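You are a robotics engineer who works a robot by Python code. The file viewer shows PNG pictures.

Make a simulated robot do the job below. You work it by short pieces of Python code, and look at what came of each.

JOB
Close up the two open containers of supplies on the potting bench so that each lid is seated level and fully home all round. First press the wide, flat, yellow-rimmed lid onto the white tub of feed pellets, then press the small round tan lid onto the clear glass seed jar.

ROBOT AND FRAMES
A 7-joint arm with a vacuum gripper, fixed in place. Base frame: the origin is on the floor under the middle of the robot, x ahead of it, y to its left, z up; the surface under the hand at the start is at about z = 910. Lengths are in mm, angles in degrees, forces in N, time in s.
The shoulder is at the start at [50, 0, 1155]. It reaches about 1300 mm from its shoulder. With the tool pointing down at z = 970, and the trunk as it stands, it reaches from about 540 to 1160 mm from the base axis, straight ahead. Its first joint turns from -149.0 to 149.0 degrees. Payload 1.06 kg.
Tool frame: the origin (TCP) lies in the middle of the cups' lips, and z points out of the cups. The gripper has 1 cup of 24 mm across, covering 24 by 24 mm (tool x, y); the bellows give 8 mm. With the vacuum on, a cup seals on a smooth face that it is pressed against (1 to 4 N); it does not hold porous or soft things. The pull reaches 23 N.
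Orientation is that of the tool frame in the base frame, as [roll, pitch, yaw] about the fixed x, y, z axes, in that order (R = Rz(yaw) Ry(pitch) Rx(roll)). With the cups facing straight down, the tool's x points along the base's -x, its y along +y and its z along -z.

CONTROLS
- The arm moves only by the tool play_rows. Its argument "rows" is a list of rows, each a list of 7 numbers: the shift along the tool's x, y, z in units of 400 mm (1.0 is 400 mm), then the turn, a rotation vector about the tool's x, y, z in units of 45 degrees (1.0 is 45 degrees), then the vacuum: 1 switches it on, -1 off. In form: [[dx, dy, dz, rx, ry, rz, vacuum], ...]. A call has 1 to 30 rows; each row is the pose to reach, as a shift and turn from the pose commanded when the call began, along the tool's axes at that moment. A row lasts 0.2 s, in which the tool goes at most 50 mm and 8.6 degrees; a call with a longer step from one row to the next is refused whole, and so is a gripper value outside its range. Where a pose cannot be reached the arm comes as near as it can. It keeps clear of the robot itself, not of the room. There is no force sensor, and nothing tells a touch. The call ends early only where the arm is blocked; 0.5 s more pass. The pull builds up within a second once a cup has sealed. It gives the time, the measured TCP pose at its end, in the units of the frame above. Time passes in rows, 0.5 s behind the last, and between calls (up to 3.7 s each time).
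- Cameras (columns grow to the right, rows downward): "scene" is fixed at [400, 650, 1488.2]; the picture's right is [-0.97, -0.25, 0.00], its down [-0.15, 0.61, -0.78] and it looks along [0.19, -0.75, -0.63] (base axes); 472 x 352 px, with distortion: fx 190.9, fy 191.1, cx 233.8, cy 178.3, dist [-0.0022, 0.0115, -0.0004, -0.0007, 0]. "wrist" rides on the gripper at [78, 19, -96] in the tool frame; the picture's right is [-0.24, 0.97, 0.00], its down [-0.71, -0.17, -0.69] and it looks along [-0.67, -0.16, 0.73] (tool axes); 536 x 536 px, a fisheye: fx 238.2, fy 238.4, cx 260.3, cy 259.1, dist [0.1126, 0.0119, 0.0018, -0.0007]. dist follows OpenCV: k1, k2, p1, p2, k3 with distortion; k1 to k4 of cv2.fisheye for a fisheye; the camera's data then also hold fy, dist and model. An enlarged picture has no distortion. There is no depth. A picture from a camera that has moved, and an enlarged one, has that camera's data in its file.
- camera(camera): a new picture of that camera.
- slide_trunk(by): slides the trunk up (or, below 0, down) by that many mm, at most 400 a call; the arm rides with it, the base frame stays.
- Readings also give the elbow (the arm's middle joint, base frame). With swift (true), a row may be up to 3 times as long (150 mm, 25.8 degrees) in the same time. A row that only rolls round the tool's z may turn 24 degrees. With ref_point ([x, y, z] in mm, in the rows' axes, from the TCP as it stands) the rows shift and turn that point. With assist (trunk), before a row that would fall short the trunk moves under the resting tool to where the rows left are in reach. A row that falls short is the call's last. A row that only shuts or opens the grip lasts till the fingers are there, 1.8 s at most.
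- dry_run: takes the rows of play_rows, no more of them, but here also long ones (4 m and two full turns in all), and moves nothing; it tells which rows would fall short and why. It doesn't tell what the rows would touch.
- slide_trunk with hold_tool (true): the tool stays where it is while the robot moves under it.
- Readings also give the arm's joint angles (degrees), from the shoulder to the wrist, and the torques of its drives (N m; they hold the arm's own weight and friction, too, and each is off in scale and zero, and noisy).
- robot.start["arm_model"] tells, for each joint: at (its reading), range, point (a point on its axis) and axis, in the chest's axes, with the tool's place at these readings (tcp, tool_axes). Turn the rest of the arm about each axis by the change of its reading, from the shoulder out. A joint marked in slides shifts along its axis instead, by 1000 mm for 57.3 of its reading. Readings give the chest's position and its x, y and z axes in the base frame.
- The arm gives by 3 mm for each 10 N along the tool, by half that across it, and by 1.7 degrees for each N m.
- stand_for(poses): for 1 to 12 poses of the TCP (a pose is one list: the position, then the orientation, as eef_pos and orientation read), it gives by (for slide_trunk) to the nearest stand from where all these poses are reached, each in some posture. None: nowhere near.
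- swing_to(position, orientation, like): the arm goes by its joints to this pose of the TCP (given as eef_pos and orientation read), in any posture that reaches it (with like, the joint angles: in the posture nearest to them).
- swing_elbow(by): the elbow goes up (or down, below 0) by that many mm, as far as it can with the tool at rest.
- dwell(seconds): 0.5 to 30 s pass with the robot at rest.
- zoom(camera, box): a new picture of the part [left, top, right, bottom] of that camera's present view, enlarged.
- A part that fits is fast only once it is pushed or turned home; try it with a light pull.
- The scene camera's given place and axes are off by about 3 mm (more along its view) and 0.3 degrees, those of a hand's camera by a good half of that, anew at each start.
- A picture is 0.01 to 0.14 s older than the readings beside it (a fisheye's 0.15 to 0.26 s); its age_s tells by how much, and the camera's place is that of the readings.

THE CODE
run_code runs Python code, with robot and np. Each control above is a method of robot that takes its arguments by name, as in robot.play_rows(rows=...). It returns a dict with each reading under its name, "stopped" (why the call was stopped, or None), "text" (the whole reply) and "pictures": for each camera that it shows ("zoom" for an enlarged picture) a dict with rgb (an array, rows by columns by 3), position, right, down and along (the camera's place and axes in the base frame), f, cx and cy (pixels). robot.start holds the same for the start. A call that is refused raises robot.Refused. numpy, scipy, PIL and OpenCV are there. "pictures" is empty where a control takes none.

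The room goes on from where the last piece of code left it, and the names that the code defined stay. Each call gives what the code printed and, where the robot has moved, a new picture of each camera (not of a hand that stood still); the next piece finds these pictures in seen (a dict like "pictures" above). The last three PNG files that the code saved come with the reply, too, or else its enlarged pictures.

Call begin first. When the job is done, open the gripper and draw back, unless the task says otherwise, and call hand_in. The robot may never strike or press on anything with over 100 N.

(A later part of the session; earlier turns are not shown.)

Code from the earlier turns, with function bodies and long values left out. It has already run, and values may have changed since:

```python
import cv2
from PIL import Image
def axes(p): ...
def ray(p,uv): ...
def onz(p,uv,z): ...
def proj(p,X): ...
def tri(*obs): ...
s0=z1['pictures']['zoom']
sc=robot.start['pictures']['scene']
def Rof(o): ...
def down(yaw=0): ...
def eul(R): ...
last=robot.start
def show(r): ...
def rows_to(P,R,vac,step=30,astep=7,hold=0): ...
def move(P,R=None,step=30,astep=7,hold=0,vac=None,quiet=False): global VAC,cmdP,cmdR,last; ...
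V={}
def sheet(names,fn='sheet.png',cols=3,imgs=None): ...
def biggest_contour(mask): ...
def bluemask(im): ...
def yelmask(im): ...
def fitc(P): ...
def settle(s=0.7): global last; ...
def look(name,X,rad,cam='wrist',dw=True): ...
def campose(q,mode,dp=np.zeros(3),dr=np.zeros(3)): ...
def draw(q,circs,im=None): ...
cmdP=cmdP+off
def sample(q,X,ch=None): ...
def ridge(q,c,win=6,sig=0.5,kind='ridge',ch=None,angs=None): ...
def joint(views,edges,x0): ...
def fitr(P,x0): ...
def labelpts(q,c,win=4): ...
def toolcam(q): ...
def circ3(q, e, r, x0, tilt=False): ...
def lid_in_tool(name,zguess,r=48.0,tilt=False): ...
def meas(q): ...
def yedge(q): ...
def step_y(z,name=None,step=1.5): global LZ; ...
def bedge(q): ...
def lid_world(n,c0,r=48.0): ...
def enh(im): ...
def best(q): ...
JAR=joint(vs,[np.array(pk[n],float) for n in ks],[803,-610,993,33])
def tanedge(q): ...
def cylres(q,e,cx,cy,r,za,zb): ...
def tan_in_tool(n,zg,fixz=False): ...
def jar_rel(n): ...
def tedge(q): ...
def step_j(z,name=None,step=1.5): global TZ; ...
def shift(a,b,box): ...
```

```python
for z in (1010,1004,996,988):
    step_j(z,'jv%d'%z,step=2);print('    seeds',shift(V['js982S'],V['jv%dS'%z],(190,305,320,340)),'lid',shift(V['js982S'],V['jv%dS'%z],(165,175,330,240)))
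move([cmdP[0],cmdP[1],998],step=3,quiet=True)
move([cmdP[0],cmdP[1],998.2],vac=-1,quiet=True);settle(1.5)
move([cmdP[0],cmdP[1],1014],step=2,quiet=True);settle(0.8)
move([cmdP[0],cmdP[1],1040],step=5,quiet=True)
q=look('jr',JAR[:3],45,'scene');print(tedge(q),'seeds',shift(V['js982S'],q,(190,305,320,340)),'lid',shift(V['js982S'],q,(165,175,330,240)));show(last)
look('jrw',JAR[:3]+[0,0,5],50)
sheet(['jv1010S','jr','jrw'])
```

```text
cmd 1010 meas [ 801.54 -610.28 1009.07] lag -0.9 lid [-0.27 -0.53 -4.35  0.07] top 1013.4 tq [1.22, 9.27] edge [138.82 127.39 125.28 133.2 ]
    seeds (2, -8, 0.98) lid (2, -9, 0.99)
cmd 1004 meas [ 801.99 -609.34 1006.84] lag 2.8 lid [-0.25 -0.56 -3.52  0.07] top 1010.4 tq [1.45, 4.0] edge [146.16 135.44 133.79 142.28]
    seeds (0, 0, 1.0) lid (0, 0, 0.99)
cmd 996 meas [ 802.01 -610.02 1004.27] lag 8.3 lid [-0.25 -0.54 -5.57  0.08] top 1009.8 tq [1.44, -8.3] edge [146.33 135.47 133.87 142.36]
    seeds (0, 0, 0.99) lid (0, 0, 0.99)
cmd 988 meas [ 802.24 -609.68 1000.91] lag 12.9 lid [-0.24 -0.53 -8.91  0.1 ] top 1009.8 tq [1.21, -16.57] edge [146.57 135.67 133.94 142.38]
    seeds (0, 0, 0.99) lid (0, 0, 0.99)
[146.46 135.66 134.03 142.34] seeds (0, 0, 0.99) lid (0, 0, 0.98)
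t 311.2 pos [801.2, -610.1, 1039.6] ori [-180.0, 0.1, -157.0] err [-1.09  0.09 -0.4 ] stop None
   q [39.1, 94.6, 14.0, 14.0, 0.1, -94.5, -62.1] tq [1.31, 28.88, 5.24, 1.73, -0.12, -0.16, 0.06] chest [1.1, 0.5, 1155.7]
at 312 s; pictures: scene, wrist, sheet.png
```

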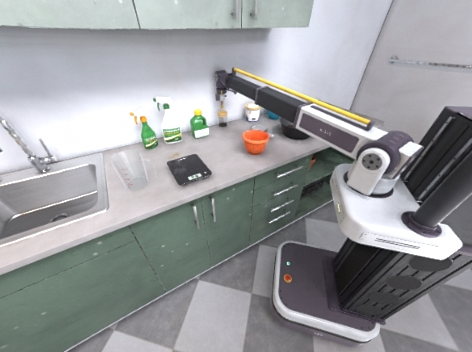

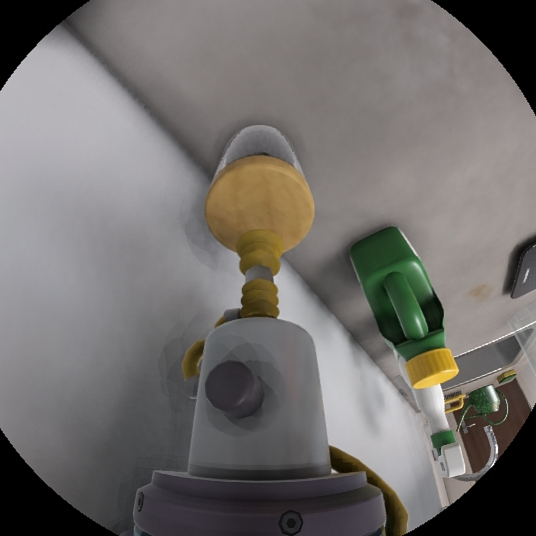

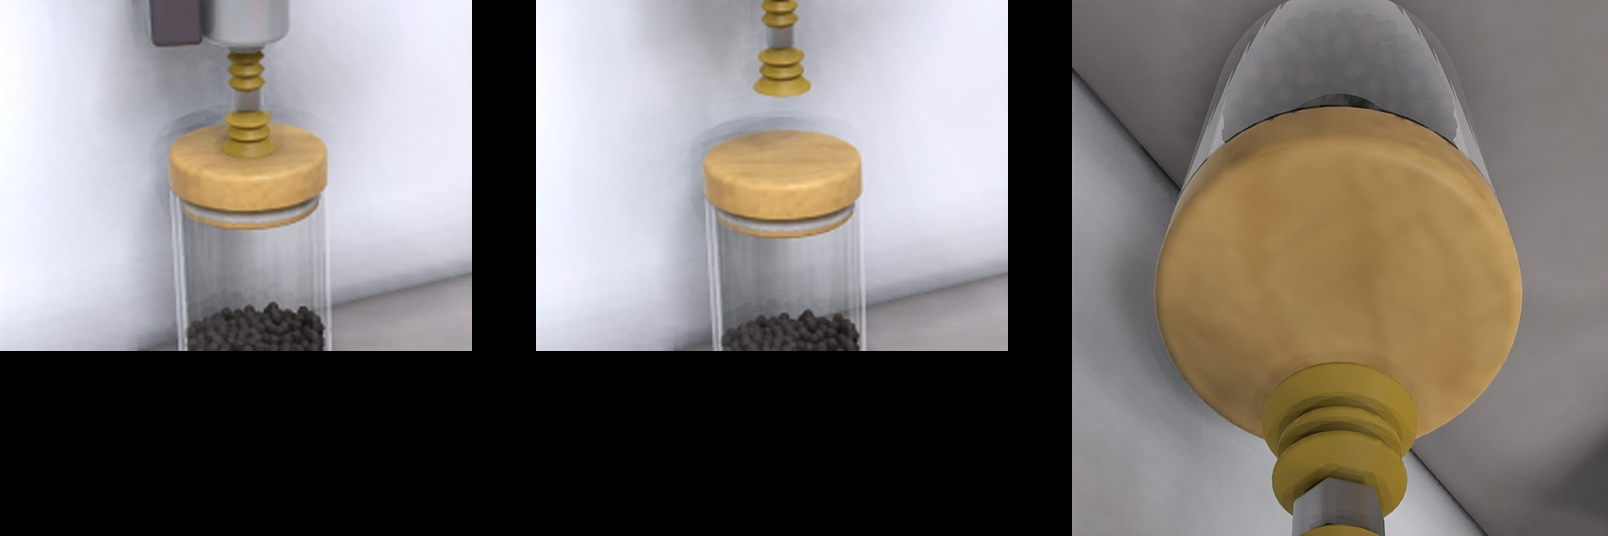

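```python
move([780,-586,1075],step=10,quiet=True)
move([715,-495,1075],step=20,quiet=True)
move([715,-495,940],step=20,quiet=True)
look('side_j',[803,-609,990],52);look('side_t',[613,-768,1000],80,dw=False);show(last)
sheet(0,imgs=[V['side_j']['rgb'][::-1,::-1],V['side_t']['rgb'][::-1,::-1]])
```

```text
Traceback (most recent call last):
  File "code45", line 5, in <module>
    look('side_j',[803,-609,990],52);look('side_t',[613,-768,1000],80,dw=False);show(last)
                                     ~~~~^^^^^^^^^^^^^^^^^^^^^^^^^^^^^^^^^^^^^^
  File "code7", line 8, in look
    q=_look(name,X,rad,cam);q['cmdP']=cmdP.copy();q['cmdR']=cmdR;q['q']=last['joint angles']
  File "code5", line 15, in look
    z=robot.zoom(camera=cam,box=box)
Refused: -109 is not a number from 0 to 536
at 318 s; pictures: scene, wrist, 653_zoom.png
```

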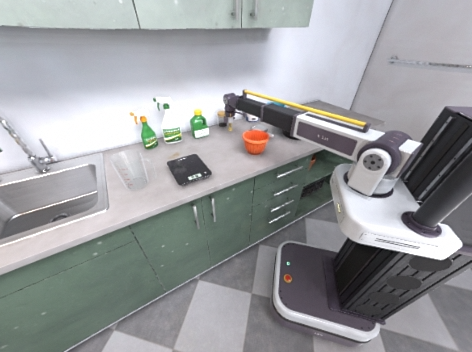

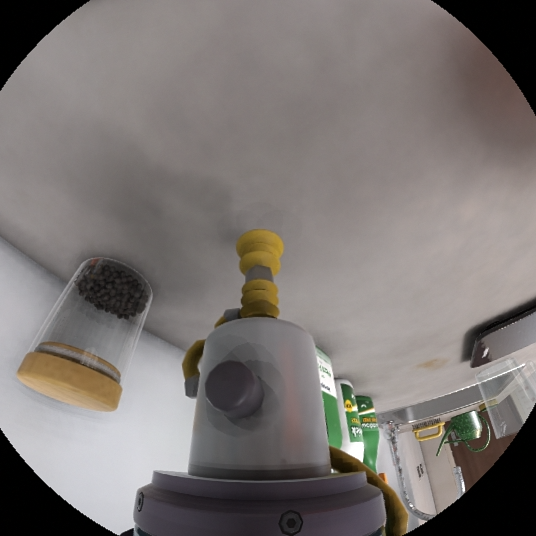

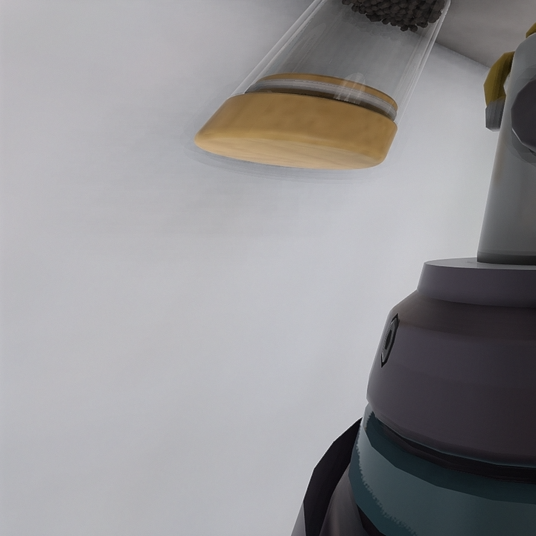

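```python
def upright(q,X,half,N=600):
    X=np.array(X,float);d=X-q['position'];D=np.linalg.norm(d);d/=D;r=np.cross(d,[0,0,1]);r/=np.linalg.norm(r);dn=np.cross(d,r)
    s=np.linspace(-half,half,N);P=X+s[None,:,None]*r+s[:,None,None]*dn
    uv=proj(q,P.reshape(-1,3)).reshape(N,N,2).astype(np.float32)
    return cv2.remap(q['rgb'],uv[...,0],uv[...,1],cv2.INTER_CUBIC)
move([715,-495,940],down(8),quiet=True);look('side_j',[803,-609,990],46)
move([715,-495,940],down(-48),quiet=True);look('side_t',[613,-768,1000],72);show(last)
sheet(0,imgs=[upright(V['side_j'],[803,-609,990],45),upright(V['side_t'],[613,-768,1000],70)])
```

```text
t 322.2 pos [714.9, -493.5, 939.1] ori [-179.9, 0.1, 132.1] err [-0.1  1.5 -0.9] stop None
   q [36.6, 88.4, 10.0, 10.0, -0.1, -88.4, 11.4] tq [1.48, 24.7, 1.16, -1.23, -0.09, -0.18, 0.06] chest [1.1, 0.5, 1155.7]
at 322 s; pictures: scene, wrist, sheet.png
```

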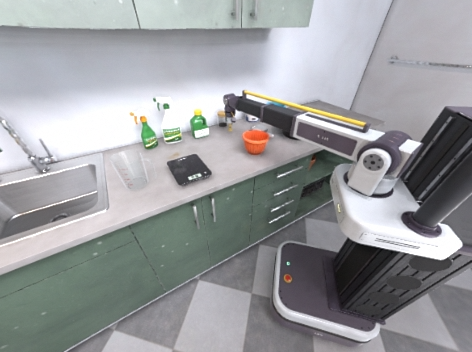

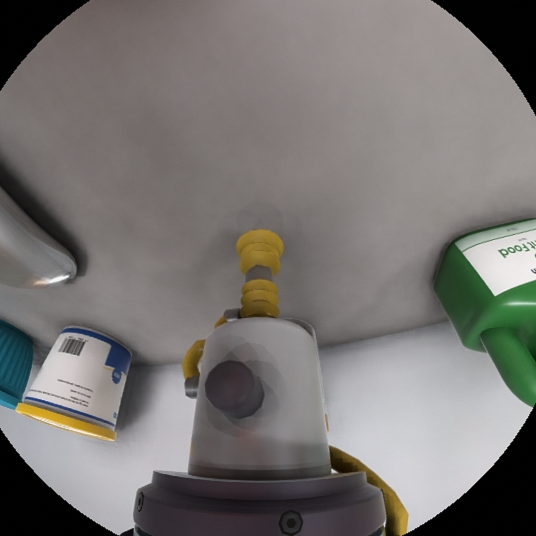

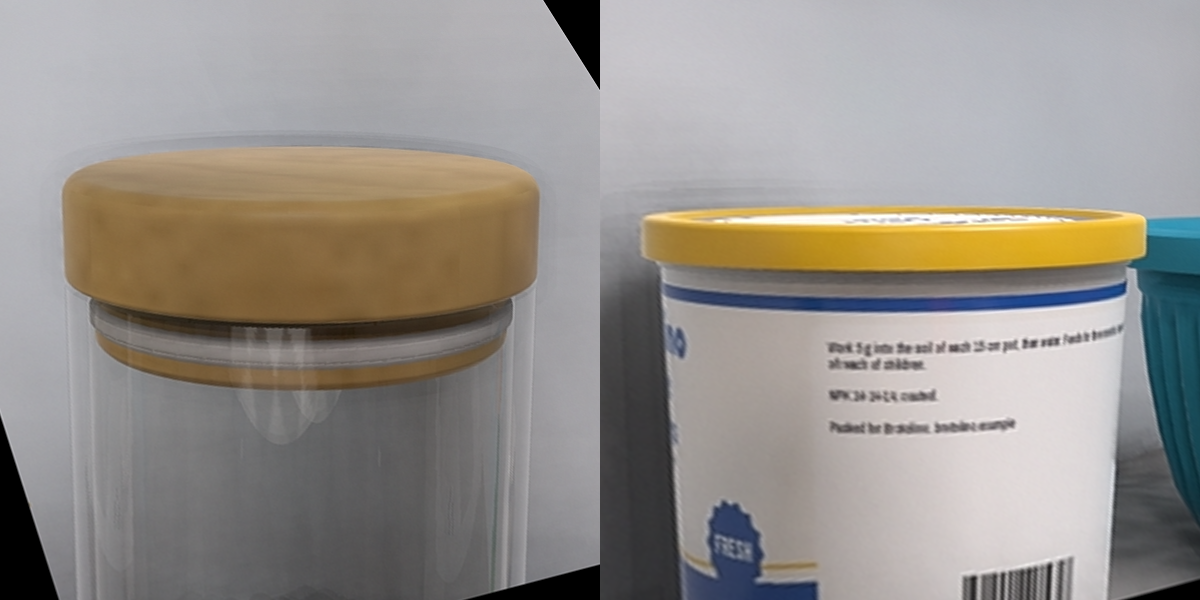

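```python
move([715,-495,1120],step=25,quiet=True)
move([400,-420,1150],down(-32),step=30,quiet=True)
move([200,-600,1190],down(0),step=30);settle(1.0)
zf=robot.zoom(camera='scene',box=[205,85,325,175])['pictures']['zoom']
sheet(0,'a.png',imgs=[s0['rgb'],zf['rgb']])
sf=robot.camera(camera='scene')['pictures']['scene']
Image.fromarray(np.hstack([sc['rgb'][80:230,80:350],sf['rgb'][80:230,80:350]])).resize((1620,450),Image.LANCZOS).save('b.png')
```

```text
t 329.5 pos [198.4, -599.4, 1189.8] ori [179.6, 0.2, 179.8] err [-1.6  0.6 -0.2] stop None
   q [76.1, 110.2, 5.1, 5.1, 0.3, -110.5, -75.8] tq [1.77, 18.74, 13.75, 7.72, -0.22, -0.11, 0.07] chest [1.2, 0.7, 1155.7]
at 330 s; pictures: scene, wrist, a.png, b.png
```

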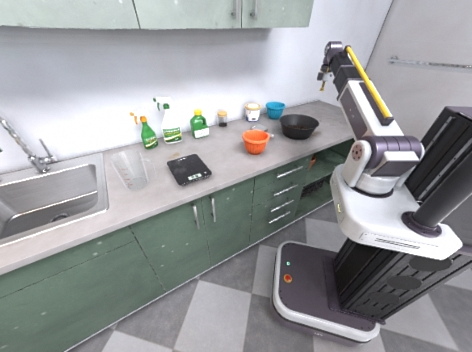

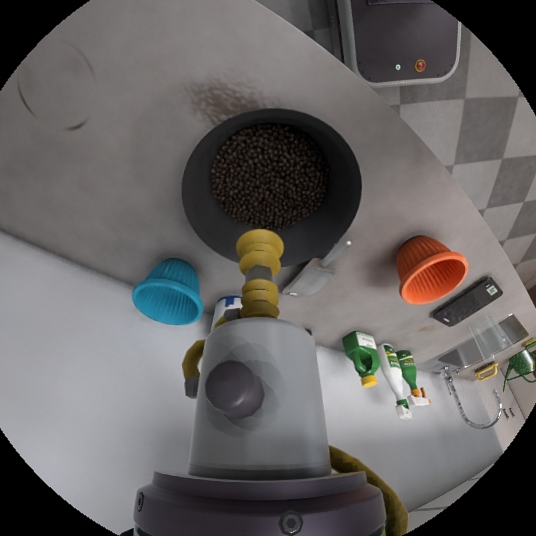

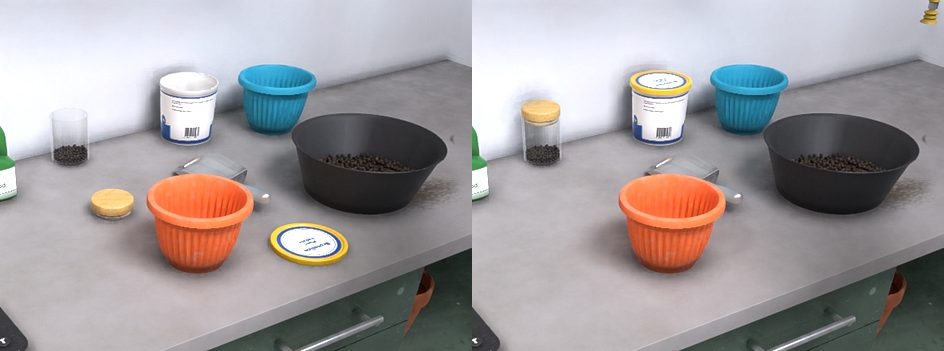

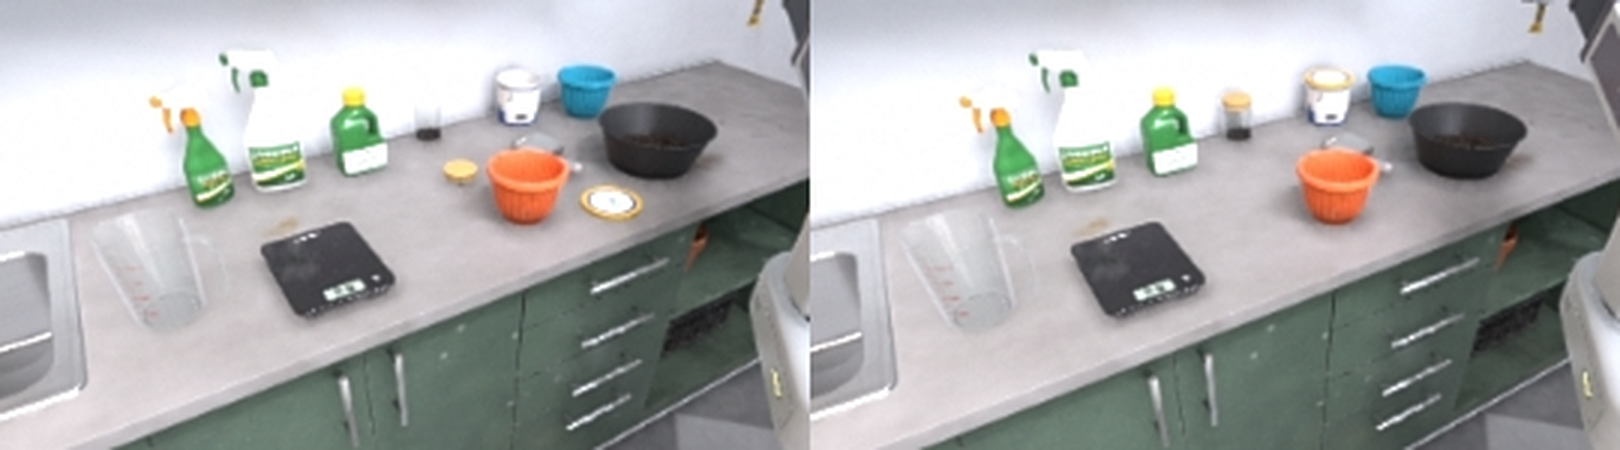

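Request:
hand_in()

```text
Handed in.
```

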